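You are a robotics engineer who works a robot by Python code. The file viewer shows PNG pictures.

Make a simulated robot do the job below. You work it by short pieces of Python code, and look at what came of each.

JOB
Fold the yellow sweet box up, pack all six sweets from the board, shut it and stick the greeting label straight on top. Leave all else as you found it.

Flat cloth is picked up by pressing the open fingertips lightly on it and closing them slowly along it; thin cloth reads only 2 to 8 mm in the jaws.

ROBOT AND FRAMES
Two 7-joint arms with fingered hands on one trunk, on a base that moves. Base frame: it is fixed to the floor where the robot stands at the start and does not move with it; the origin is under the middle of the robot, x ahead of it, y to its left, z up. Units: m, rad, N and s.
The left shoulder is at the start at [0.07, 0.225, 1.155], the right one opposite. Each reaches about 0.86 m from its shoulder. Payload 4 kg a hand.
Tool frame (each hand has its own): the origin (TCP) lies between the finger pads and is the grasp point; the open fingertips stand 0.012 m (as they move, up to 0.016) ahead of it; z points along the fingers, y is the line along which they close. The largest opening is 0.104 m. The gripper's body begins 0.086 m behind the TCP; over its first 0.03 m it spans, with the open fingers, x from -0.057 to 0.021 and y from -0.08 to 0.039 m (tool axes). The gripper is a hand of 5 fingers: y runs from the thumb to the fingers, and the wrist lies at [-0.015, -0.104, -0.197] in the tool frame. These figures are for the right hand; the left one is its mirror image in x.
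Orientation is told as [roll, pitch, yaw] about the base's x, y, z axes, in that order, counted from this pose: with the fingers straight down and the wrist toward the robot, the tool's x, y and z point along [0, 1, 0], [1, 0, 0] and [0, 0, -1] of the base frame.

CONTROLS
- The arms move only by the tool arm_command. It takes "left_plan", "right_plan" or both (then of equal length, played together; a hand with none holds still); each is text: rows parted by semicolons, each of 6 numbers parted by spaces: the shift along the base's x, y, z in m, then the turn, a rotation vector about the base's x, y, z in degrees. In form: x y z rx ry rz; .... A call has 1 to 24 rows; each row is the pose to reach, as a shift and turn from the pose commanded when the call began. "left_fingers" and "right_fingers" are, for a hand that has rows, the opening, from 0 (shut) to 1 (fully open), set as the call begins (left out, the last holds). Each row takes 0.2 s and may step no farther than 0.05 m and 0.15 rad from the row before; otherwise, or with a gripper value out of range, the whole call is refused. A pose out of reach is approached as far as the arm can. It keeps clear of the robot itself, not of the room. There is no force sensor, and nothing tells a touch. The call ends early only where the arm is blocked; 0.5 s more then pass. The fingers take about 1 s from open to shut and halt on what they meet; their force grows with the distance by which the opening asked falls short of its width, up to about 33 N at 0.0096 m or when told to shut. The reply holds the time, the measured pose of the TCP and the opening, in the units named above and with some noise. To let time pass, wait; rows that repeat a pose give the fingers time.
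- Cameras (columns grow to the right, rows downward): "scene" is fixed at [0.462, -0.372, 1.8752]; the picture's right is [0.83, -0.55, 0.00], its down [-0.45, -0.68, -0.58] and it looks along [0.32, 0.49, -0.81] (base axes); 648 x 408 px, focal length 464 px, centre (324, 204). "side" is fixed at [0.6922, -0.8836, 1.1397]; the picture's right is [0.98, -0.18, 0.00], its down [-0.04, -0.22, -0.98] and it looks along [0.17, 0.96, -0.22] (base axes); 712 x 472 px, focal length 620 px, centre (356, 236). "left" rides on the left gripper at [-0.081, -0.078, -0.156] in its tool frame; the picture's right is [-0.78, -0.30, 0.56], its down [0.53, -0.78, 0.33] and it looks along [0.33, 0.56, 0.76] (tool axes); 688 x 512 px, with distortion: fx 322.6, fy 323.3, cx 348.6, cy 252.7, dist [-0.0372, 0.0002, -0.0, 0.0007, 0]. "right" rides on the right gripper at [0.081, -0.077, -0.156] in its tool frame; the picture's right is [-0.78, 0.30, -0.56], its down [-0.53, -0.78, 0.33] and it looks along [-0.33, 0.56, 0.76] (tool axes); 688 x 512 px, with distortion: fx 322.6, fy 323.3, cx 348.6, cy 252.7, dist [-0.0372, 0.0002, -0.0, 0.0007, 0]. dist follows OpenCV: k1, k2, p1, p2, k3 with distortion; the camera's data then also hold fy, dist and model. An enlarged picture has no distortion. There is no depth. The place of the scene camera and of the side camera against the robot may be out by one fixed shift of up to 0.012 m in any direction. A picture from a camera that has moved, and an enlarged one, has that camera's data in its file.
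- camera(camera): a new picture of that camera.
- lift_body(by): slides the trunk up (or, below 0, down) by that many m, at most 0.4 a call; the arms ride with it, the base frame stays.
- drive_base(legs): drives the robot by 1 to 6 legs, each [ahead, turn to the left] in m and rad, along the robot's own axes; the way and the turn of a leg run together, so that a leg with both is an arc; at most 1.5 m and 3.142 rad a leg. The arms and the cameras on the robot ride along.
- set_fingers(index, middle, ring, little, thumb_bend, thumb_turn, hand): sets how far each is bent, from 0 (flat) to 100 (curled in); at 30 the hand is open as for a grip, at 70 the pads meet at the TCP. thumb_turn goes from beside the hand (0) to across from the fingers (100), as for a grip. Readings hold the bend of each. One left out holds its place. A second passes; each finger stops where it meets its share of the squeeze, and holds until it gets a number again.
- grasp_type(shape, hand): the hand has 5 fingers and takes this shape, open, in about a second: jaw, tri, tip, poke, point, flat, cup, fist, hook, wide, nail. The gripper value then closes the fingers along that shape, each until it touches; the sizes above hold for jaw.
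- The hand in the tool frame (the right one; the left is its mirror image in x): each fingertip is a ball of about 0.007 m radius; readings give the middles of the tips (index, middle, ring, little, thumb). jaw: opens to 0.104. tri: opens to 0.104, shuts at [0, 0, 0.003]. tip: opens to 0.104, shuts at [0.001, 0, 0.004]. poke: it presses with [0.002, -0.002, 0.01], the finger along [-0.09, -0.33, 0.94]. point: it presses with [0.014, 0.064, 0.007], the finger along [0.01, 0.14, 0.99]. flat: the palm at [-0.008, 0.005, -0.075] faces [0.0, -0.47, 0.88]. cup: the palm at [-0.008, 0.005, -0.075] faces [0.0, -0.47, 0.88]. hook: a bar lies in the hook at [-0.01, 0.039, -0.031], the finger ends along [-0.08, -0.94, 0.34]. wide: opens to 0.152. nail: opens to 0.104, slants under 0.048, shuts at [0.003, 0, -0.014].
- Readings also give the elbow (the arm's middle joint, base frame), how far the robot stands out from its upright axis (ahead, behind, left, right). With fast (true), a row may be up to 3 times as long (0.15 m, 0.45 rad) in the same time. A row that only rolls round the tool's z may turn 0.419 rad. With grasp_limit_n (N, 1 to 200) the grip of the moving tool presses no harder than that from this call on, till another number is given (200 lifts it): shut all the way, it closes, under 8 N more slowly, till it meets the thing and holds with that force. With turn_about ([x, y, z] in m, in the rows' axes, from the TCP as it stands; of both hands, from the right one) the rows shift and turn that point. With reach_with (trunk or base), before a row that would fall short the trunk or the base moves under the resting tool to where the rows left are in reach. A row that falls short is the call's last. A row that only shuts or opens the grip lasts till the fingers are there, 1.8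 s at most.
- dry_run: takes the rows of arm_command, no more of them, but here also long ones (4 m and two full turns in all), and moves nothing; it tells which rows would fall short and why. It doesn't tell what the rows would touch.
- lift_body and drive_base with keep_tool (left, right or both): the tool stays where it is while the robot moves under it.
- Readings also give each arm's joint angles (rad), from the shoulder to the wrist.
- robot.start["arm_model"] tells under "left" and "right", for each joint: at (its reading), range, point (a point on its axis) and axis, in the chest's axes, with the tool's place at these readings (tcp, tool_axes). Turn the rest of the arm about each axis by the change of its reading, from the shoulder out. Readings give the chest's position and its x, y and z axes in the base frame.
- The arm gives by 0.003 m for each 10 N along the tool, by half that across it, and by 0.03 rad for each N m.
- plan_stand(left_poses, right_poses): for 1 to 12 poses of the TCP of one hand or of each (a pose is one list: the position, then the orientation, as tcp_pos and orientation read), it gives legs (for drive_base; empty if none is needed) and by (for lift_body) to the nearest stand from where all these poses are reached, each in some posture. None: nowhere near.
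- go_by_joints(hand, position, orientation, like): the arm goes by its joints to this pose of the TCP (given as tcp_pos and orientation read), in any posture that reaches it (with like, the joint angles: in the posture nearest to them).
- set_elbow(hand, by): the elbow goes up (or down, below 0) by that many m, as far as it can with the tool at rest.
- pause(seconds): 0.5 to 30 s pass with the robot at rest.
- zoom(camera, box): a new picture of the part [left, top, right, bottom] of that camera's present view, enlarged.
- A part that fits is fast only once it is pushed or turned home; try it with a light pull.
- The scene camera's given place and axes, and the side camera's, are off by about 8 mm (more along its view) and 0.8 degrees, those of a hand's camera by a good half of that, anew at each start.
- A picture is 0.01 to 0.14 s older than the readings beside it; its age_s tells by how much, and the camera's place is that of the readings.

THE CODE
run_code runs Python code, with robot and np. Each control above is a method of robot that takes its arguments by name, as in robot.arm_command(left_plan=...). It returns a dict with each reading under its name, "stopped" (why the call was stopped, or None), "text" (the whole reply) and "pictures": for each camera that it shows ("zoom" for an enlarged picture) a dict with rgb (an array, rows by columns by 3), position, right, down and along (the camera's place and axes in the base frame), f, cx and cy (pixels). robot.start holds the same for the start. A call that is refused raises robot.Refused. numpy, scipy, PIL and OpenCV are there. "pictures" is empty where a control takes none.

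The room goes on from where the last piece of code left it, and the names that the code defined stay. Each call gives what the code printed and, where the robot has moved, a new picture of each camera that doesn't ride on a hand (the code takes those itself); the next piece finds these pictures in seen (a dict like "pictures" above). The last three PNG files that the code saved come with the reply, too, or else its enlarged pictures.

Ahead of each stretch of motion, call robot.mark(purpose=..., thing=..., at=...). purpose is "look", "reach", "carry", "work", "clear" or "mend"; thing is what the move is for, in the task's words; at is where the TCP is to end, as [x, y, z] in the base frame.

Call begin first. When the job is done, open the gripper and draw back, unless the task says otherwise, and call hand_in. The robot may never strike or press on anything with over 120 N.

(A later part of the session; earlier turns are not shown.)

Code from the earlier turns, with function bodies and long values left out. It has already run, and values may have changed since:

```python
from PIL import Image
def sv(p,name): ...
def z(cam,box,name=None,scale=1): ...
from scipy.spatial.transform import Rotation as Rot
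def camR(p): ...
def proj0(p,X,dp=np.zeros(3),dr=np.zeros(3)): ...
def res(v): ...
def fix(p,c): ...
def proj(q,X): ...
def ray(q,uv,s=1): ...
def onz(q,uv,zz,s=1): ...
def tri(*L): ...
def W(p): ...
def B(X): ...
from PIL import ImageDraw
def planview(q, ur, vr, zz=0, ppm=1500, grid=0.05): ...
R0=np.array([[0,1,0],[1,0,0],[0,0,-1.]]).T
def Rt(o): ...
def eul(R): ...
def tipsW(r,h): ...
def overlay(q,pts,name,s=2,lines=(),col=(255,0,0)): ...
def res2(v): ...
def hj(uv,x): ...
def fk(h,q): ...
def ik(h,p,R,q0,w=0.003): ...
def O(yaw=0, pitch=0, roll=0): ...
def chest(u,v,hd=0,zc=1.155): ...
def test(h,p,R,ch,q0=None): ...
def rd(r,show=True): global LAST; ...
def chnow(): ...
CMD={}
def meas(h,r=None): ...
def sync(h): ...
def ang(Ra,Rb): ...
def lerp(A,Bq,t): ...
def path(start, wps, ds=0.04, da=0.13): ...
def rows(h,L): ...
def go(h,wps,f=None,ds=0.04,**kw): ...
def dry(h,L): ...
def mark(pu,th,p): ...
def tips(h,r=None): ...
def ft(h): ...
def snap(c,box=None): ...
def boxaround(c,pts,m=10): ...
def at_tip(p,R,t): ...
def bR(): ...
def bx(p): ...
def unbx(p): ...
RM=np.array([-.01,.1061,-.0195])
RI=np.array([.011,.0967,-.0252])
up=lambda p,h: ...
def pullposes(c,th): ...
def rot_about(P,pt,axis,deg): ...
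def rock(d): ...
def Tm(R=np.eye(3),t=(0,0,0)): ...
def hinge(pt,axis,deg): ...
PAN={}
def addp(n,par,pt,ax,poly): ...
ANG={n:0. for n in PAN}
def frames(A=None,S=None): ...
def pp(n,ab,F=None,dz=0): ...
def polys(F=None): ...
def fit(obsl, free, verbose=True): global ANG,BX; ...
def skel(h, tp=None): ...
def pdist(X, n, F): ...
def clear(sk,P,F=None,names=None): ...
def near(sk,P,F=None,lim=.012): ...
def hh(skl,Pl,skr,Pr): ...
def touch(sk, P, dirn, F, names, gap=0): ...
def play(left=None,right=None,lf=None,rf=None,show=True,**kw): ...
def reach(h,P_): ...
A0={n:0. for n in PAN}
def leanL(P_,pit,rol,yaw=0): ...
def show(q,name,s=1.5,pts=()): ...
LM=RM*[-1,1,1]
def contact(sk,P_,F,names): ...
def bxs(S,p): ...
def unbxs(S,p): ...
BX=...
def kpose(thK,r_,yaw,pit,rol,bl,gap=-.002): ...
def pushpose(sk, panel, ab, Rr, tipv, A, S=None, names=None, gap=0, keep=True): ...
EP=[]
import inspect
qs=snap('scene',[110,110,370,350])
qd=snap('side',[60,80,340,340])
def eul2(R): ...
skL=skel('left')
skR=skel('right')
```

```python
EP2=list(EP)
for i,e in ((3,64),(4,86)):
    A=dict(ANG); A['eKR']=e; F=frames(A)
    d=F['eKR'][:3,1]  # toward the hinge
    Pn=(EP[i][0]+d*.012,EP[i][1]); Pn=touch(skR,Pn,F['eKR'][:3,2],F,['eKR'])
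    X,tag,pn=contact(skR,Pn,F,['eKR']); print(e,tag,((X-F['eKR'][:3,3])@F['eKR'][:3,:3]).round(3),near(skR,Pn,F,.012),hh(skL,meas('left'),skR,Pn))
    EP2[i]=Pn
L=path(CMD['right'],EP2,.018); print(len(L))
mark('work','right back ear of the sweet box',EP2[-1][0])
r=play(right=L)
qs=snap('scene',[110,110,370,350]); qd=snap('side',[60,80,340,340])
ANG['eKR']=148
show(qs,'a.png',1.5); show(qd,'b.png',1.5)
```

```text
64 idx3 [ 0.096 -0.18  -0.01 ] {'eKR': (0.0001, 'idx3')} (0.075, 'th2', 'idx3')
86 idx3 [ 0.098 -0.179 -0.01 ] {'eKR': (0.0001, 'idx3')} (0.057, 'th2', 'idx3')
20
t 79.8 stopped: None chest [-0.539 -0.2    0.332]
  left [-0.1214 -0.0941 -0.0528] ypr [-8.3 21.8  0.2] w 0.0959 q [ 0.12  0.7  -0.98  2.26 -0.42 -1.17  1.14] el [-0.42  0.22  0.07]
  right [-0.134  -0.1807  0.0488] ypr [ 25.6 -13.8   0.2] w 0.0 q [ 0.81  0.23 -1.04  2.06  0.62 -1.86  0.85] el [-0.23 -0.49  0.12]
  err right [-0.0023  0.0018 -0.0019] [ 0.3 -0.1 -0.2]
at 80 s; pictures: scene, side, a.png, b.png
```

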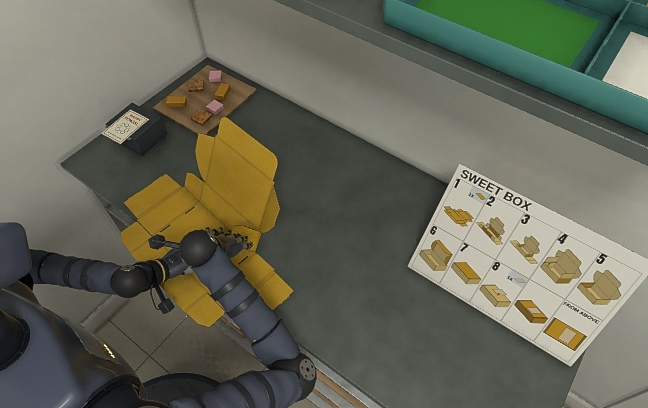

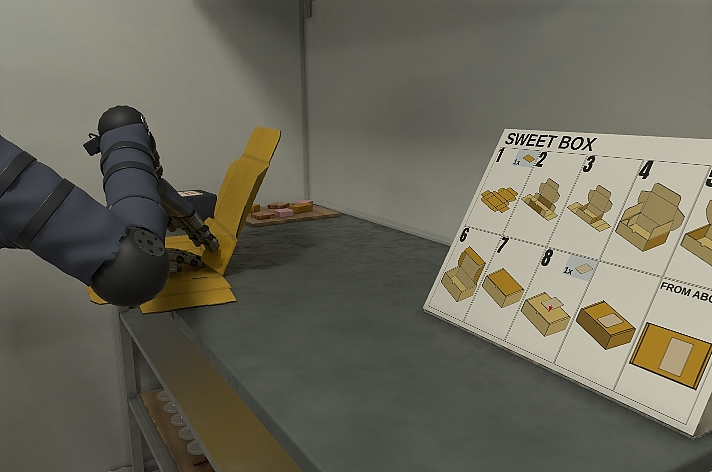

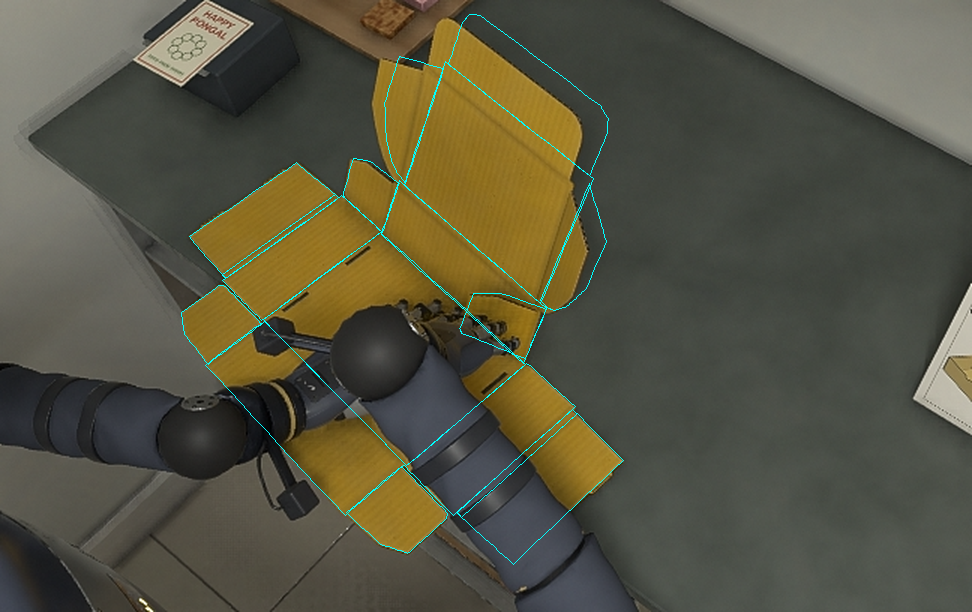

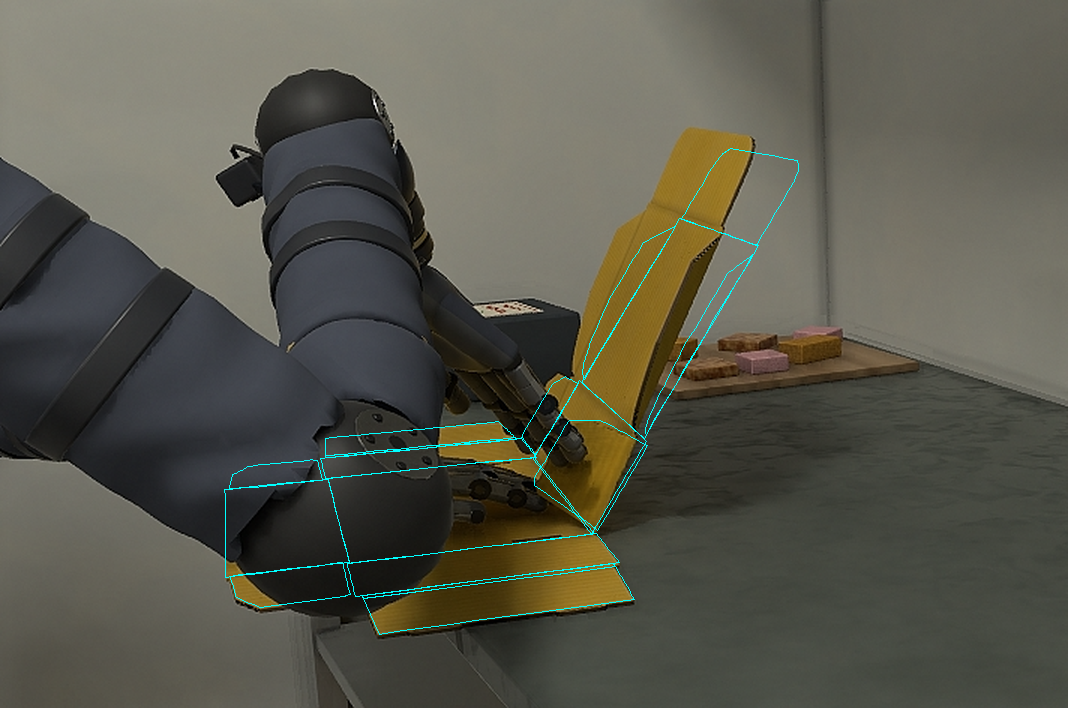

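```python
fit([(qd,1.5,'lid',(.296,-.107),(722,228)),(qs,1.5,'lid',(.296,-.107),(572,178)),(qs,1.5,'lid',(.296,.107),(430,66)),(qs,1.5,'wR',(.212,-.168),(588,252)),(qs,1.5,'wL',(.267,.168),(380,58)),(qd,1.5,'tuck',(.355,-.097),(752,141))],['lid','wR','tuck'])
show(qs,'a.png',1.5)
q=snap('right'); show(q,'b.png',1.3)
q2=snap('side',[170,200,260,300]); show(q2,'c.png',1.2)
```

```text
{'lid': np.float64(10.0), 'wR': np.float64(-86.6), 'tuck': np.float64(1.2)} res mm [ 1.9  6.3  5.  21.8  3.3  2.2]
at 80 s; pictures: a.png, b.png, c.png
```

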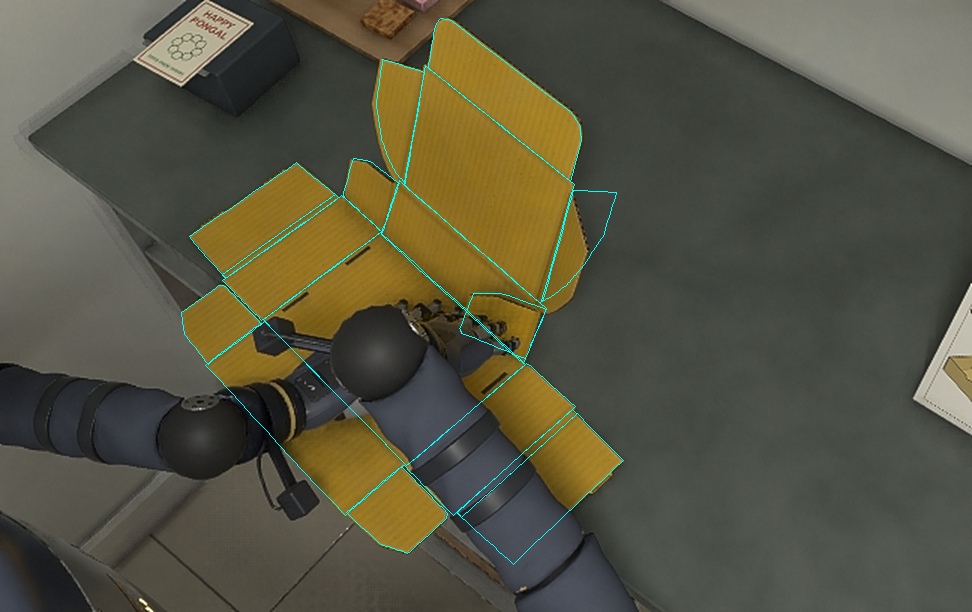

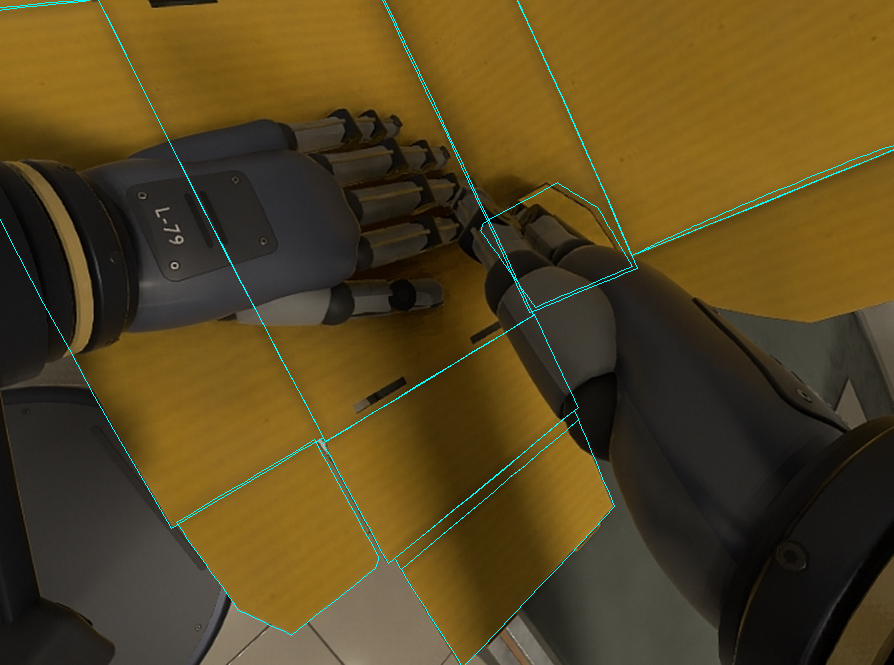

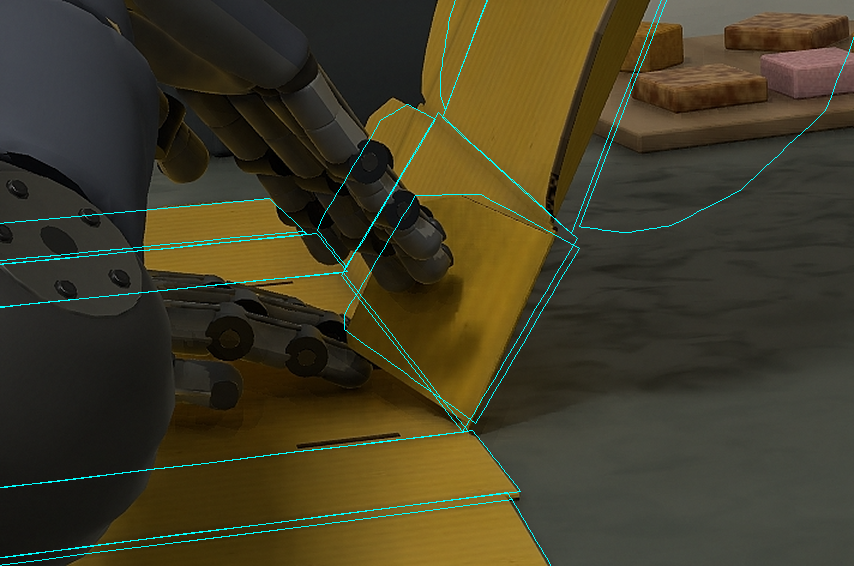

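```python
ANG['wR']=36; ANG['tuck']=0
Aold=dict(ANG); Aold['lid']=0; Aold['wR']=24; Fo=frames(Aold)
for P_ in L[:14]: print(clear(skR,P_,Fo,['wR','lid']),end=' | ')
print()
def ov(q,name,s=1.5,hands=()):
    im=Image.fromarray(q['rgb']).resize((int(q['rgb'].shape[1]*s),int(q['rgb'].shape[0]*s)),Image.LANCZOS); d=ImageDraw.Draw(im)
    for sk,P_ in hands:
        X=W(P_[0]+sk[0]@P_[1].T); uv=proj(q,X)*s; rr=sk[1]*q['f']*s/np.linalg.norm(X-q['o'],axis=1)
        for (x,y),r_ in list(zip(uv,rr))[::2]: d.ellipse([x-r_,y-r_,x+r_,y+r_],outline=(255,0,0))
    im.save(name)
from PIL import ImageDraw
ov(qd,'a.png',1.5,[(skR,meas('right'))])
best=[]
for w in range(20,70,3):
    A=dict(ANG); A['wR']=w; F=frames(A)
    print(w,(proj(qs,W(pp('wR',(.212,-.168),F)))[0]*1.5).round(0),(proj(qs,W(pp('wR',(.267,-.168),F)))[0]*1.5).round(0),(proj(qd,W(pp('wR',(.267,-.168),F)))[0]*1.5).round(0))
q3=snap('scene',[230,150,310,250]); show(q3,'b.png',1.2)
q4=snap('side',[190,130,290,260]); show(q4,'c.png',1.2)
```

```text
{'wR': (0.0457, 'mid2'), 'lid': (0.0519, 'mid3')} | {'wR': (0.0426, 'mid2'), 'lid': (0.0494, 'mid3')} | {'wR': (0.0432, 'mid2'), 'lid': (0.0503, 'mid3')} | {'wR': (0.0391, 'mid2'), 'lid': (0.0477, 'mid3')} | {'wR': (0.0373, 'mid2'), 'lid': (0.0469, 'ring3')} | {'wR': (0.033, 'ring2'), 'lid': (0.0431, 'ring3')} | {'wR': (0.0295, 'ring2'), 'lid': (0.041, 'ring3')} | {'wR': (0.0299, 'ring2'), 'lid': (0.0417, 'ring3')} | {'wR': (0.0323, 'ring3'), 'lid': (0.044, 'ring3')} | {'wR': (0.0363, 'ring3'), 'lid': (0.0478, 'ring3')} | {'wR': (0.0345, 'ring3'), 'lid': (0.0451, 'ring3')} | {'wR': (0.034, 'ring3'), 'lid': (0.0437, 'ring3')} | {'wR': (0.0349, 'ring3'), 'lid': (0.0436, 'ring3')} | {'wR': (0.0355, 'ring3'), 'lid': (0.0422, 'ring3')} | 
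20 [581. 297.] [594. 252.] [702. 269.]
23 [577. 297.] [591. 252.] [697. 267.]
26 [574. 297.] [588. 252.] [693. 265.]
29 [571. 298.] [584. 252.] [688. 263.]
32 [567. 297.] [581. 252.] [683. 261.]
35 [564. 297.] [577. 252.] [678. 260.]
38 [560. 297.] [574. 251.] [674. 258.]
41 [557. 297.] [570. 251.] [670. 256.]
44 [553. 296.] [567. 250.] [665. 254.]
47 [550. 295.] [563. 250.] [661. 253.]
50 [547. 295.] [559. 249.] [657. 251.]
53 [543. 294.] [556. 248.] [653. 250.]
56 [540. 293.] [552. 247.] [650. 248.]
59 [536. 291.] [549. 246.] [646. 247.]
62 [533. 290.] [545. 244.] [643. 245.]
65 [530. 289.] [542. 243.] [640. 244.]
68 [526. 287.] [539. 241.] [637. 243.]
at 80 s; pictures: a.png, b.png, c.png
```

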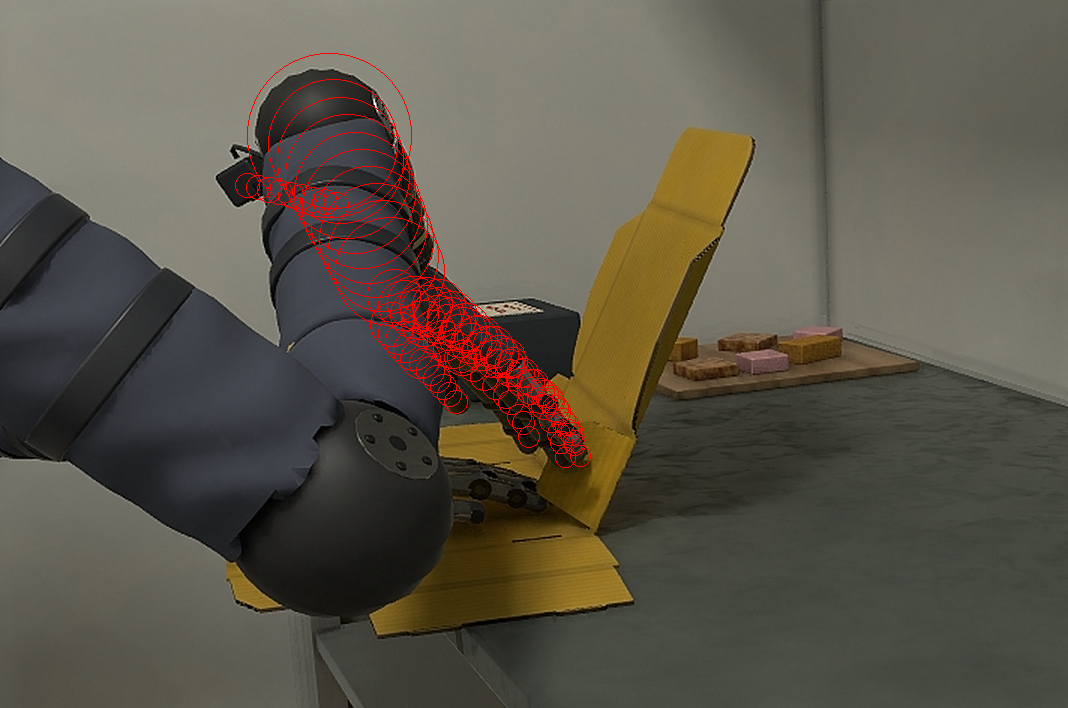

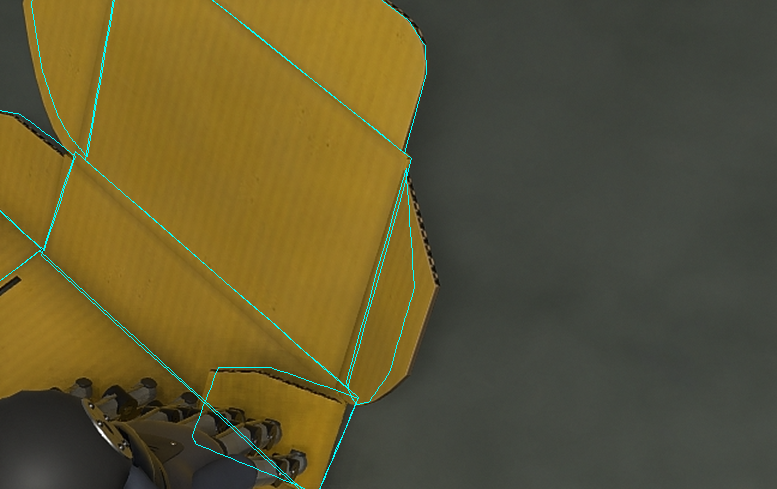

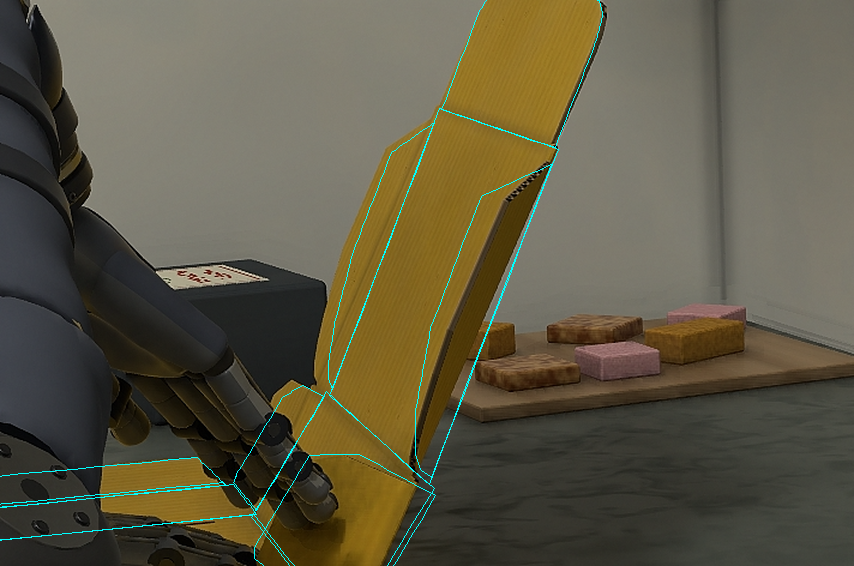

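```python
ANG['wR']=24; ANG['lid']=0; ANG['K']=62
fit([(qd,1.5,'lid',(.296,-.107),(722,228)),(q3,1.2,'lid',(.296,-.107),(410,158)),(q3,1.2,'wR',(.267,-.168),(437,287)),(q4,1.2,'wR',(.267,-.168),(507,200)),(qs,1.5,'wL',(.267,.168),(380,58)),(qd,1.5,'tuck',(.355,-.097),(752,141)),(q4,1.2,'lid',(.296,-.107),(555,147)),(q3,1.2,'K',(.1445,.1145),(70,157)),(q3,1.2,'eKR',(.1445,-.1145),(348,402)),(q4,1.2,'eKR',(.1445,-.1145),(412,490)),(q3,1.2,'eKR',(.1295,-.1865),(210,370))],['K','lid','wR','eKR'])
show(q3,'b.png',1.2);show(q4,'c.png',1.2)
```

```text
{'K': np.float64(62.1), 'lid': np.float64(1.6), 'wR': np.float64(23.7), 'eKR': np.float64(151.9)} res mm [0.9 0.7 0.3 0.6 1.3 1.7 0.9 3.2 0.3 3.5 0.9]
at 80 s; pictures: b.png, c.png
```

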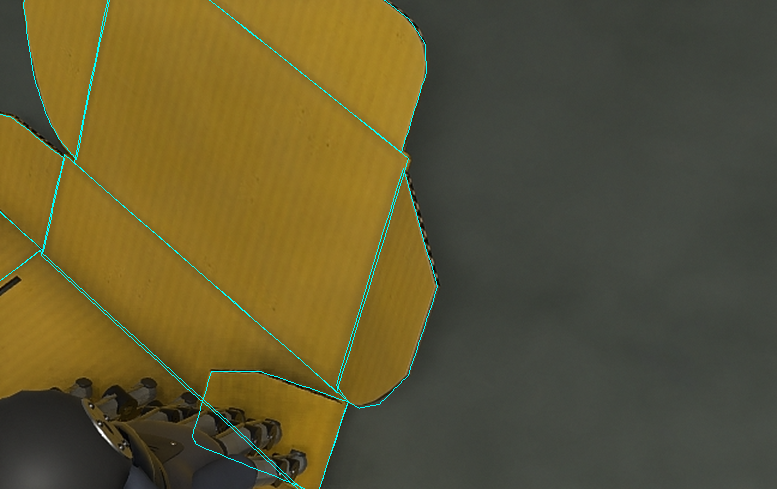

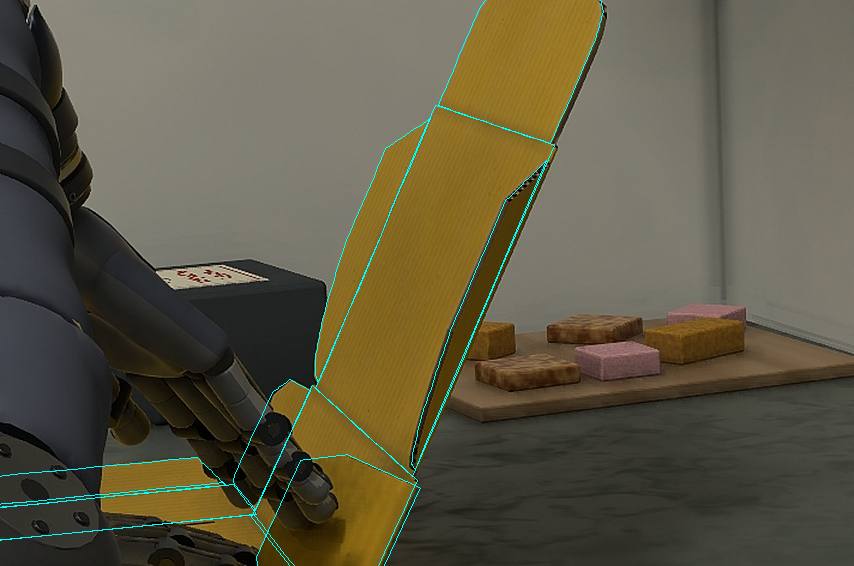

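```python
print(RM,RI,LM)
thb=BX['th']
# left hand: new hold in the middle of the base
RL=O(-50,18,0); pL=bx([-.030,.0,.0065]); PL=(at_tip(pL,RL,LM),RL)
print('L',PL[0].round(3),reach('left',PL),near(skL,PL,lim=.015))
SW=[]
for ph,yaw,pit in [(0,52,27),(15,53,27),(30,56,26),(50,61,24),(70,66,21),(90,70,18),(110,72,15)]:
    A=dict(ANG); A.update(oR=ph,eFR=ph,eKR=max(63,ph+12),K=58)
    P_,tag,loc,F=pushpose(skR,'oR',(-.064,-.175),O(yaw,pit),RM,A,names=['oR','bR','iR'])
    SW.append(P_); print(ph,P_[0].round(3),tag,loc,near(skR,P_,F,.012),hh(skL,PL,skR,P_),reach('right',P_),near(skL,PL,F,.02).keys())
SE=[]
for e,yaw,pit in [(112,74,14),(130,76,8),(146,78,0)]:
    A=dict(ANG); A.update(oR=100,eFR=e,eKR=112,K=58)
    P_,tag,loc,F=pushpose(skR,'eFR',(-.112,-.168),O(yaw,pit),RM,A)
    SE.append(P_); print(e,P_[0].round(3),tag,loc,near(skR,P_,F,.012),hh(skL,PL,skR,P_),reach('right',P_))
```

```text
[-0.01    0.1061 -0.0195] [ 0.011   0.0967 -0.0252] [ 0.01    0.1061 -0.0195]
L [-0.19   0.007 -0.045] 0.311 {'base': (-0.0014, 'mid3'), 'F': (0.0092, 'th2'), 'counter': (0.0021, 'mid3')}
0 [-0.234 -0.291 -0.095] ring1 [-0.073 -0.229 -0.012] {'eFR': (0.008, 'idx2'), 'oR': (0.0057, 'mid2'), 'bR': (0.0038, 'mid2'), 'iR': (0.0, 'ring1'), 'counter': (0.004, 'ring3')} (0.158, 'idx3', 'mid3') 0.328 dict_keys(['base', 'F', 'counter'])
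15 [-0.234 -0.295 -0.07 ] mid2 [-0.076 -0.2   -0.011] {'eFR': (0.0037, 'idx2'), 'oR': (0.0016, 'mid2'), 'bR': (0.0005, 'mid2'), 'iR': (0.0, 'mid2'), 'counter': (0.0036, 'lit3')} (0.157, 'idx3', 'mid3') 0.307 dict_keys(['base', 'F', 'counter'])
30 [-0.23  -0.295 -0.048] mid2 [-0.07  -0.192 -0.011] {'eFR': (0.0034, 'idx3'), 'oR': (0.0004, 'mid2'), 'bR': (-0.0, 'mid2'), 'iR': (0.0002, 'mid2')} (0.152, 'idx3', 'mid3') 0.291 dict_keys(['base', 'F', 'counter'])
50 [-0.224 -0.289 -0.024] mid3 [-0.063 -0.176 -0.01 ] {'eFR': (0.0032, 'idx3'), 'oR': (-0.0, 'mid3'), 'bR': (0.0013, 'mid3'), 'iR': (0.0022, 'mid2')} (0.142, 'idx3', 'mid3') 0.28 dict_keys(['base', 'F', 'counter'])
70 [-0.217 -0.28  -0.007] mid3 [-0.063 -0.176 -0.01 ] {'eFR': (0.0064, 'idx3'), 'oR': (0.0, 'mid3'), 'bR': (0.0049, 'mid3'), 'iR': (0.0076, 'mid2')} (0.13, 'idx3', 'mid3') 0.276 dict_keys(['base', 'F', 'counter'])
90 [-0.21  -0.267  0.004] mid3 [-0.063 -0.176 -0.01 ] {'eFR': (0.0091, 'idx3'), 'oR': (0.0, 'mid3'), 'bR': (0.0068, 'mid3'), 'iR': (0.0115, 'mid3')} (0.114, 'idx3', 'mid3') 0.279 dict_keys(['base', 'F', 'counter'])
110 [-0.206 -0.25   0.008] mid3 [-0.063 -0.175 -0.01 ] {'eFR': (0.0103, 'idx3'), 'oR': (0.0, 'mid3'), 'bR': (0.0076, 'mid3')} (0.095, 'idx3', 'mid3') 0.282 dict_keys(['base', 'F', 'counter'])
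112 [-0.25  -0.243  0.006] mid3 [-0.111 -0.168 -0.01 ] {'eFR': (-0.0, 'mid3'), 'oR': (0.0058, 'ring3')} (0.096, 'th2', 'mid3') 0.253
130 [-0.246 -0.233  0.01 ] mid3 [-0.111 -0.168 -0.01 ] {'eFR': (0.0, 'mid3'), 'oR': (0.0054, 'ring3'), 'bR': (0.0114, 'ring2')} (0.079, 'th2', 'mid3') 0.258
146 [-0.242 -0.226  0.015] mid3 [-0.111 -0.168 -0.01 ] {'eFR': (-0.0, 'mid3'), 'oR': (-0.0062, 'lit3'), 'bR': (0.0067, 'lit2'), 'iR': (0.0117, 'lit2')} (0.065, 'th2', 'mid3') 0.268
at 80 s; pictures: none, as the robot has not moved
```

```python
def chk(Ll=None,Lr=None,F=None,lim=.006,skl=None,skr=None,ign=()):
    skl=skl or skL; skr=skr or skR
    n=max(len(Ll or []),len(Lr or [])); F=F or frames()
    for i in range(n):
        Pl=(Ll[min(i,len(Ll)-1)] if Ll else CMD['left']); Pr=(Lr[min(i,len(Lr)-1)] if Lr else CMD['right'])
        Fi=F[i] if isinstance(F,list) else F
        a={k:v for k,v in near(skl,Pl,Fi,lim).items() if k not in ign} if Ll else ''; b={k:v for k,v in near(skr,Pr,Fi,lim).items() if k not in ign} if Lr else ''
        print(i,'L',reach('left',Pl),a,'R',reach('right',Pr),b,hh(skl,Pl,skr,Pr))
SE=[]
for e,yaw,pit in [(0,58,26),(20,58,25),(45,62,23),(70,68,20),(95,73,16),(120,77,9),(147,79,0)]:
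    A=dict(ANG); A.update(eFR=e,eKR=63,K=58)
    P_,tag,loc,F=pushpose(skR,'eFR',(-.114,-.166),O(yaw,pit),RM,A)
    SE.append(P_); print(e,P_[0].round(3),tag,loc,near(skR,P_,F,.012),hh(skL,PL,skR,P_),reach('right',P_))
pm=lambda P_,t:P_[0]+P_[1]@t
R1=CMD['right']; t0=pm(R1,RM); print(unbx(t0))
def RP(p,R,t=RM): return (at_tip(bx(p),R,t),R)
s0=unbx(pm(SE[0],RM)); print(s0)
wp=[RP([.015,-.095,.085],O(38,-4))+(.025,),RP([-.05,-.18,.075],O(55,12)),RP([-.125,-.222,.02],O(58,24)),RP([-.128,-.212,-.016],O(58,26))+(.025,),RP([s0[0],s0[1],s0[2]-.004],O(58,26))+(.025,)]
Lr=path(R1,wp,.04); print(len(Lr))
L0=CMD['left']; l0=unbx(pm(meas('left'),LM)); print(l0)
PL=RP([-.030,0,.0075],RL,LM)
Ll=[L0]*2+path(L0,[RP([l0[0]-.012,l0[1],.014],L0[1],LM),RP([-.028,0,.016],RL,LM),RP([-.030,0,.0075-.010],RL,LM)+(.012,)],.04); print(len(Ll))
A=dict(ANG); A.update(eKR=63,K=58)
chk(Ll,Lr,frames(A))
```

```text
0 [-0.277 -0.284 -0.09 ] mid2 [-0.124 -0.189 -0.011] {'eFR': (0.0001, 'mid2')} (0.159, 'idx3', 'mid3') 0.311
20 [-0.278 -0.287 -0.061] mid2 [-0.122 -0.188 -0.011] {'eFR': (-0.0, 'mid2'), 'oR': (0.0113, 'ring3'), 'iR': (0.0094, 'lit3')} (0.158, 'idx3', 'mid3') 0.282
45 [-0.273 -0.281 -0.03 ] mid3 [-0.113 -0.167 -0.01 ] {'eFR': (-0.0, 'mid3')} (0.146, 'th2', 'mid3') 0.257
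70 [-0.264 -0.272 -0.01 ] mid3 [-0.113 -0.167 -0.01 ] {'eFR': (-0.0, 'mid3')} (0.131, 'th2', 'mid3') 0.249
95 [-0.255 -0.257  0.002] mid3 [-0.113 -0.167 -0.01 ] {'eFR': (-0.0, 'mid3')} (0.111, 'th2', 'mid3') 0.25
120 [-0.247 -0.242  0.011] mid3 [-0.113 -0.166 -0.01 ] {'eFR': (-0.0, 'mid3')} (0.089, 'th2', 'mid3') 0.256
147 [-0.243 -0.228  0.013] mid3 [-0.113 -0.166 -0.01 ] {'eFR': (-0.0, 'mid3')} (0.066, 'th2', 'mid3') 0.269
[ 0.0693 -0.0749  0.0439]
[-0.114  -0.166  -0.0264]
15
[ 0.065  -0.0278  0.0047]
11
0 L 0.312 {'base': (-0.0074, 'mid3'), 'K': (0.003, 'mid3'), 'counter': (-0.0039, 'mid3')} R 0.336 {'eKR': (0.0017, 'lit3')} (0.04, 'idx1', 'idx3')
1 L 0.312 {'base': (-0.0074, 'mid3'), 'K': (0.003, 'mid3'), 'counter': (-0.0039, 'mid3')} R 0.306 {} (0.051, 'idx1', 'idx3')
2 L 0.294 {} R 0.276 {} (0.053, 'idx1', 'idx3')
3 L 0.284 {} R 0.248 {} (0.065, 'th2', 'idx3')
4 L 0.279 {} R 0.228 {} (0.086, 'th2', 'idx3')
5 L 0.279 {} R 0.217 {} (0.114, 'th2', 'idx3')
6 L 0.284 {} R 0.216 {} (0.148, 'th2', 'idx3')
7 L 0.293 {} R 0.221 {} (0.17, 'th2', 'idx3')
8 L 0.306 {} R 0.238 {} (0.193, 'idx3', 'mid3')
9 L 0.312 {'base': (-0.0011, 'mid3'), 'counter': (0.0024, 'mid3')} R 0.263 {} (0.212, 'th2', 'mid3')
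10 L 0.318 {'base': (-0.0075, 'idx3'), 'F': (0.0002, 'th2'), 'counter': (-0.0069, 'mid3')} R 0.282 {} (0.207, 'th2', 'mid3')
11 L 0.318 {'base': (-0.0075, 'idx3'), 'F': (0.0002, 'th2'), 'counter': (-0.0069, 'mid3')} R 0.301 {} (0.203, 'th2', 'mid3')
12 L 0.318 {'base': (-0.0075, 'idx3'), 'F': (0.0002, 'th2'), 'counter': (-0.0069, 'mid3')} R 0.305 {} (0.188, 'th2', 'mid3')
13 L 0.318 {'base': (-0.0075, 'idx3'), 'F': (0.0002, 'th2'), 'counter': (-0.0069, 'mid3')} R 0.31 {} (0.173, 'idx3', 'mid3')
14 L 0.318 {'base': (-0.0075, 'idx3'), 'F': (0.0002, 'th2'), 'counter': (-0.0069, 'mid3')} R 0.315 {'eFR': (0.0036, 'mid2')} (0.158, 'idx3', 'mid3')
at 80 s; pictures: none, as the robot has not moved
```

```python
SE=[]
for e,yaw,pit in [(0,62,26),(20,63,26),(45,70,25),(70,76,22),(95,80,17),(120,82,10),(147,82,0)]:
    A=dict(ANG); A.update(eFR=e,eKR=63,K=58)
    P_,tag,loc,F=pushpose(skR,'eFR',(-.115,-.166),O(yaw,pit),RM,A)
    SE.append(P_); print(e,tag,loc,near(skR,P_,F,.012),reach('right',P_))
s0=unbx(pm(SE[0],RM))
wp=[RP([.020,-.095,.085],O(47,-4))+(.025,),RP([-.035,-.17,.08],O(76,16)),RP([-.118,-.218,.022],O(72,25)),RP([-.126,-.210,-.018],O(64,26))+(.025,),RP([s0[0],s0[1],s0[2]-.004],O(62,26))+(.025,)]
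Lr=path(R1,wp,.04)
A=dict(ANG); A.update(eKR=63,K=58)
print([reach('right',P_) for P_ in Lr]); print([near(skR,P_,frames(A),.005) for P_ in Lr]); print(min(hh(skL,Ll[min(i,len(Ll)-1)],skR,P_) for i,P_ in enumerate(Lr)))
if min(reach('right',P_) for P_ in Lr+SE)>.252:
    mark('reach','right front ear of the sweet box',Lr[-1][0])
    r=play(left=Ll,right=Lr)
    qs=snap('scene',[110,110,370,350]); qd=snap('side',[60,80,340,340]); ANG.update(eKR=63,K=58)
    show(qs,'a.png',1.5); show(qd,'b.png',1.5)
    print(unbx(tips('left')).round(4),unbx(tips('right')).round(4))
```

```text
0 mid2 [-0.124 -0.19  -0.011] {'eFR': (0.0001, 'mid2')} 0.317
20 mid2 [-0.121 -0.188 -0.011] {'eFR': (0.0001, 'mid2'), 'oR': (0.0108, 'ring3'), 'iR': (0.0059, 'lit3')} 0.294
45 mid3 [-0.114 -0.167 -0.01 ] {'eFR': (0.0, 'mid3')} 0.283
70 mid3 [-0.114 -0.167 -0.01 ] {'eFR': (-0.0, 'mid3')} 0.278
95 mid3 [-0.114 -0.167 -0.01 ] {'eFR': (-0.0, 'mid3')} 0.274
120 mid3 [-0.114 -0.166 -0.01 ] {'eFR': (-0.0, 'mid3')} 0.273
147 mid3 [-0.114 -0.166 -0.01 ] {'eFR': (0.0, 'mid3')} 0.277
[0.345, 0.325, 0.306, 0.289, 0.278, 0.275, 0.279, 0.29, 0.307, 0.296, 0.295, 0.302, 0.307, 0.315, 0.317, 0.321]
[{'eKR': (0.0001, 'lit3')}, {'eKR': (0.0013, 'lit3')}, {}, {}, {}, {}, {}, {}, {}, {}, {}, {}, {}, {}, {}, {'eFR': (0.0038, 'mid2')}]
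(0.039, 'idx2', 'idx3')
t 84.0 stopped: None chest [-0.539 -0.201  0.332]
  left [-0.1891  0.0062 -0.0508] ypr [-50.2  19.   -0.1] w 0.0959 q [ 0.22  1.42 -1.07  2.23  0.09 -0.1   0.8 ] el [-0.44  0.35  0.27]
  right [-0.2735 -0.2874 -0.0959] ypr [62.  26.1  0.1] w 0.0 q [ 0.34  1.14 -1.5   2.21  2.2   0.22 -1.64] el [-0.42 -0.71  0.19]
  err left [ 0.0005 -0.0006  0.003 ] [-0.8 -0.6 -0.2]
  err right [-0.0005 -0.0002 -0.0018] [0.1 0.1 0.1]
[[-0.0526 -0.0082  0.0044]
 [-0.0296 -0.0001  0.0034]
 [-0.021   0.0231  0.0043]
 [-0.0235  0.0561  0.0087]
 [-0.1062  0.0028  0.0117]] [[-0.1393 -0.1686 -0.032 ]
 [-0.1155 -0.166  -0.0306]
 [-0.0972 -0.1834 -0.0313]
 [-0.0877 -0.216  -0.036 ]
 [-0.1829 -0.2008 -0.0291]]
at 84 s; pictures: scene, side, a.png, b.png
```

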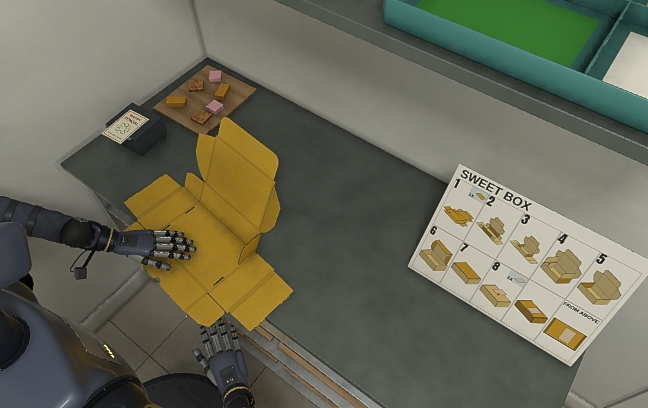

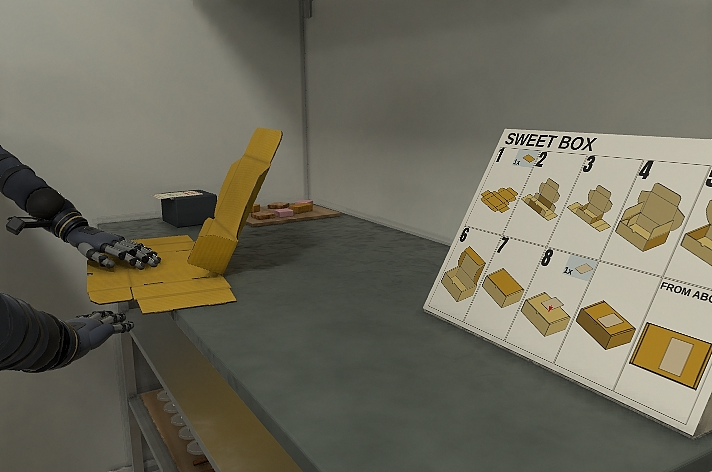

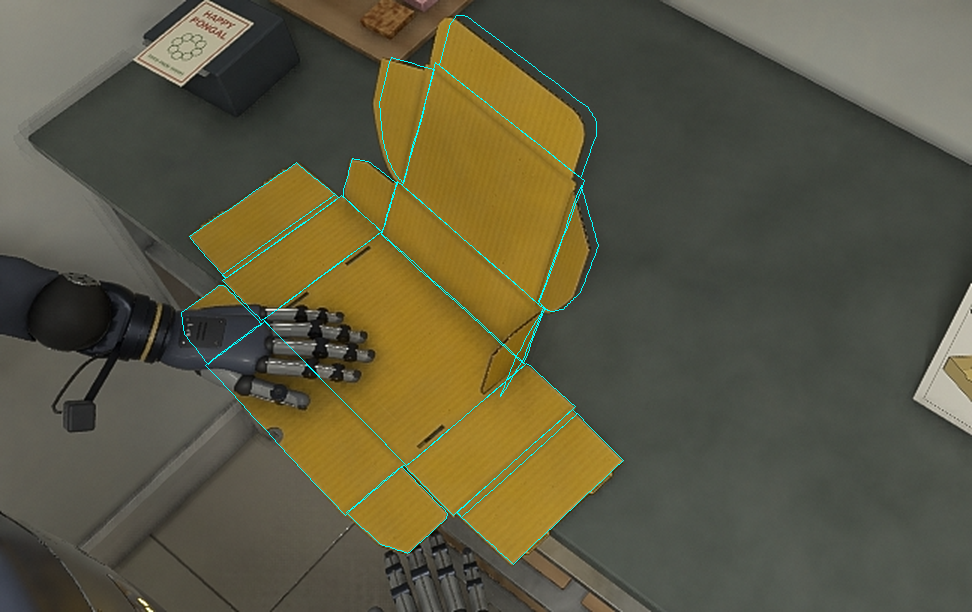

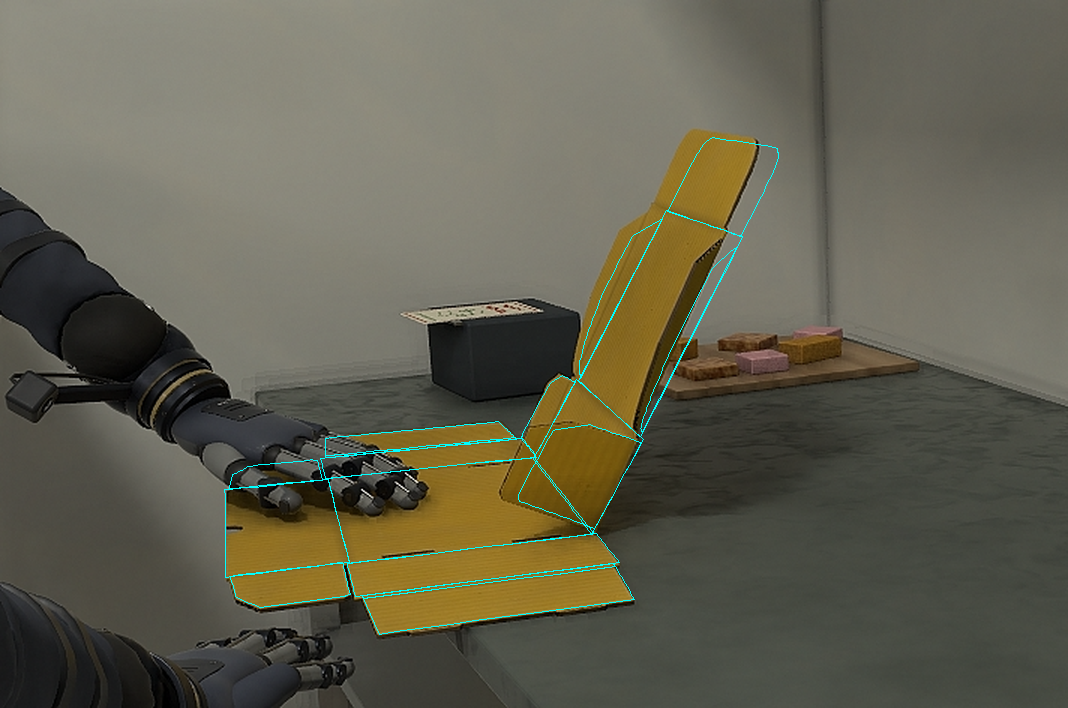

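```python
fit([(qd,1.5,'eKR',(.082,-.1855),(500,496)),(qs,1.5,'eKR',(.082,-.1855),(483,391)),(qd,1.5,'lid',(.296,-.107),(727,229)),(qs,1.5,'lid',(.296,-.107),(574,178)),(qd,1.5,'tuck',(.355,-.097),(757,143))],['K','eKR'])
JAW=np.array([[0.006,0.059,0.003],[-0.011,0.059,0.004],[-0.028,0.06,0],[-0.043,0.057,-0.019],[0,-0.06,0.002]])
JAWS=np.array([[0.006,0.007,0.004],[-0.011,0.007,0.004],[-0.027,0.008,0],[-0.042,0.01,-0.012],[0,-0.008,0.003]])
def jaw(h,f=1):
    t=JAWS+(JAW-JAWS)*f; t=t.copy(); t[:,2]+=.004*4*f*(1-f)
    if h=='left': t[:,0]*=-1
    return t
skJL=skel('left',jaw('left'))
RLh=O(-90+BX['th'],0,0); PLh=(bx([.021,0,.0065+.004]),RLh)
print(reach('left',PLh),near(skJL,PLh,lim=.02))
for th in (60,90,120,150,172):
    A=dict(ANG);A['F']=th; print(th,{k:v for k,v in near(skJL,PLh,frames(A),.02).items() if k in('F','eFL','eFR')})
FW=[]
for th,yaw,pit,roll,a_,b_ in [(0,66,38,0,-.134,.02),(20,65,36,0,-.138,.025),(45,62,30,0,-.143,.03),(70,58,22,0,-.143,.03),(95,52,14,0,-.138,.03),(120,46,8,0,-.133,.02),(145,42,2,0,-.128,.01),(171,40,0,0,-.126,.005)]:
    A=dict(ANG); A['F']=th
    P_,tag,loc,F=pushpose(skR,'F',(a_,b_),O(yaw,pit,roll),RM,A)
    FW.append(P_); print(th,P_[0].round(3),tag,loc,near(skR,P_,F,.015),hh(skJL,PLh,skR,P_),reach('right',P_),'wrist',(P_[0]+P_[1]@[-.015,-.104,-.197]).round(2),'cam',(P_[0]+P_[1]@[.088,-.085,-.168]).round(2))
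```

```text
{'K': np.float64(61.4), 'eKR': np.float64(77.4)} res mm [2.4 0.3 1.1 5.3 1.7]
0.442 {'base': (-0.0005, 'mid3'), 'K': (0.0169, 'lit3'), 'counter': (0.003, 'mid3')}
60 {}
90 {}
120 {}
150 {'F': (0.0175, 'idx2')}
172 {'F': (0.012, 'idx3')}
0 [-0.26  -0.09  -0.105] mid1 [-0.147 -0.023 -0.012] {'F': (0.0, 'mid1')} (0.115, 'idx3', 'lit3') 0.4 wrist [-0.33 -0.28 -0.01] cam [-0.41 -0.21 -0.03]
20 [-0.269 -0.086 -0.078] ring1 [-0.138 -0.032 -0.012] {'F': (0.0001, 'ring1'), 'eFR': (0.0134, 'palm')} (0.118, 'idx3', 'lit3') 0.37 wrist [-0.34 -0.27  0.02] cam [-0.42 -0.2   0.01]
45 [-0.276 -0.085 -0.042] lit2 [-0.13  -0.031 -0.011] {'F': (-0.0, 'lit2')} (0.115, 'idx1', 'lit3') 0.327 wrist [-0.35 -0.26  0.08] cam [-0.43 -0.18  0.06]
70 [-0.27  -0.091 -0.006] lit3 [-0.135 -0.021 -0.008] {'F': (-0.0023, 'lit3')} (0.099, 'palm', 'lit3') 0.293 wrist [-0.35 -0.24  0.14] cam [-0.42 -0.16  0.12]
95 [-0.253 -0.094  0.018] lit3 [-0.145 -0.023 -0.01 ] {'F': (-0.0, 'lit3')} (0.071, 'palm', 'lit3') 0.289 wrist [-0.33 -0.22  0.18] cam [-0.4  -0.14  0.16]
120 [-0.23  -0.103  0.023] ring3 [-0.142 -0.001 -0.01 ] {'F': (0.0001, 'ring3')} (0.044, 'idx1', 'lit3') 0.3 wrist [-0.31 -0.21  0.2 ] cam [-0.37 -0.12  0.18]
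145 [-0.215 -0.111  0.015] ring3 [-0.14  -0.012 -0.01 ] {'F': (0.0001, 'ring3')} (0.026, 'idx1', 'lit3') 0.318 wrist [-0.29 -0.2   0.21] cam [-0.34 -0.11  0.18]
171 [-0.206 -0.115 -0.005] mid3 [-0.127  0.004 -0.01 ] {'base': (0.0078, 'mid3'), 'F': (-0.0, 'mid3'), 'counter': (0.0113, 'mid3')} (0.018, 'idx2', 'lit3') 0.334 wrist [-0.28 -0.19  0.19] cam [-0.33 -0.1   0.16]
at 84 s; pictures: none, as the robot has not moved
```

```python
FW=[];FA=[]
for th,yaw,pit,roll,a_,b_ in [(0,72,40,0,-.138,.02),(20,72,38,0,-.144,.025),(45,69,32,0,-.150,.03),(70,63,24,0,-.146,.03),(95,56,15,0,-.135,.03),(120,47,8,0,-.128,.02),(145,42,2,0,-.124,.01),(171,40,0,0,-.124,.005)]:
    A=dict(ANG); A['F']=th
    F=frames(A); P_=(at_tip(pp('F',(a_,b_),F),O(yaw,pit,roll),RM),O(yaw,pit,roll)); P_=touch(skR,P_,F['F'][:3,2],F,['F'])
    X,tag,pn=contact(skR,P_,F,['F']); loc=((X-F['F'][:3,3])@F['F'][:3,:3]).round(3)
    FW.append(P_);FA.append(th); print(th,P_[0].round(3),tag,loc,near(skR,P_,F,.015),hh(skJL,PLh,skR,P_),reach('right',P_),'cam',(P_[0]+P_[1]@[.088,-.085,-.168]).round(2))
s0=FW[0]; app=[(s0[0]+[-.005,-.10,-.028],O(70,37)),(s0[0]+[0,0,-.008],s0[1])]
La=path(CMD['right'],app,.04); print([near(skR,P_,lim=.008) for P_ in La])
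Lf=path(La[-1],FW,.018); print(len(La),len(Lf))
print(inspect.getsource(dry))
dry('right',app+FW)
```

```text
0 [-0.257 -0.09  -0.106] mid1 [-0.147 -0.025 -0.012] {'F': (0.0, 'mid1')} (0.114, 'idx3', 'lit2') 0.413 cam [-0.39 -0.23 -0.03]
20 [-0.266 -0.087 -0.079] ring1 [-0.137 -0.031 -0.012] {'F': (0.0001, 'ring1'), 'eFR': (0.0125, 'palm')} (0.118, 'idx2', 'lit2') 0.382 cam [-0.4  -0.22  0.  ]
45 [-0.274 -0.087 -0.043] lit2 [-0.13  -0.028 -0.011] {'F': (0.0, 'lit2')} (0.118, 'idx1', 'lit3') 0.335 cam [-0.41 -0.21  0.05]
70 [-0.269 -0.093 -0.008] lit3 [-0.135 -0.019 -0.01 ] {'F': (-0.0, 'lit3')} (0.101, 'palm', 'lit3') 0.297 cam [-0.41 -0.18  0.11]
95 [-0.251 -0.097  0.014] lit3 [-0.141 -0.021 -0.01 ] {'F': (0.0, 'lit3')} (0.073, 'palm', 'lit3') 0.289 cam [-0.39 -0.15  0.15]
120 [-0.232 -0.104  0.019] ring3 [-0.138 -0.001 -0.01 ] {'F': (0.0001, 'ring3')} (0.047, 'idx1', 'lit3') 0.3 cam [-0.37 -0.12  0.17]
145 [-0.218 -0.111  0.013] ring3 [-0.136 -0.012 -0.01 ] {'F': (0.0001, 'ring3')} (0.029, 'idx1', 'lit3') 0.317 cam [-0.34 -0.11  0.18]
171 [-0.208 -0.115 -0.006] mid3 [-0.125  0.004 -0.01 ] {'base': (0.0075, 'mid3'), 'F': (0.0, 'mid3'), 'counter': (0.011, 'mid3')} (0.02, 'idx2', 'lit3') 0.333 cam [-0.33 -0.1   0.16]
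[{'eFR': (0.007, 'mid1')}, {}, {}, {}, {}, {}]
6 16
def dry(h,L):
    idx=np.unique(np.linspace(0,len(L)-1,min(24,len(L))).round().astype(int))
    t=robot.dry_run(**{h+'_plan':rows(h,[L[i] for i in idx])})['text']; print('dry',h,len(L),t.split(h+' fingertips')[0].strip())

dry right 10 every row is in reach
at 84 s; pictures: scene, side
```

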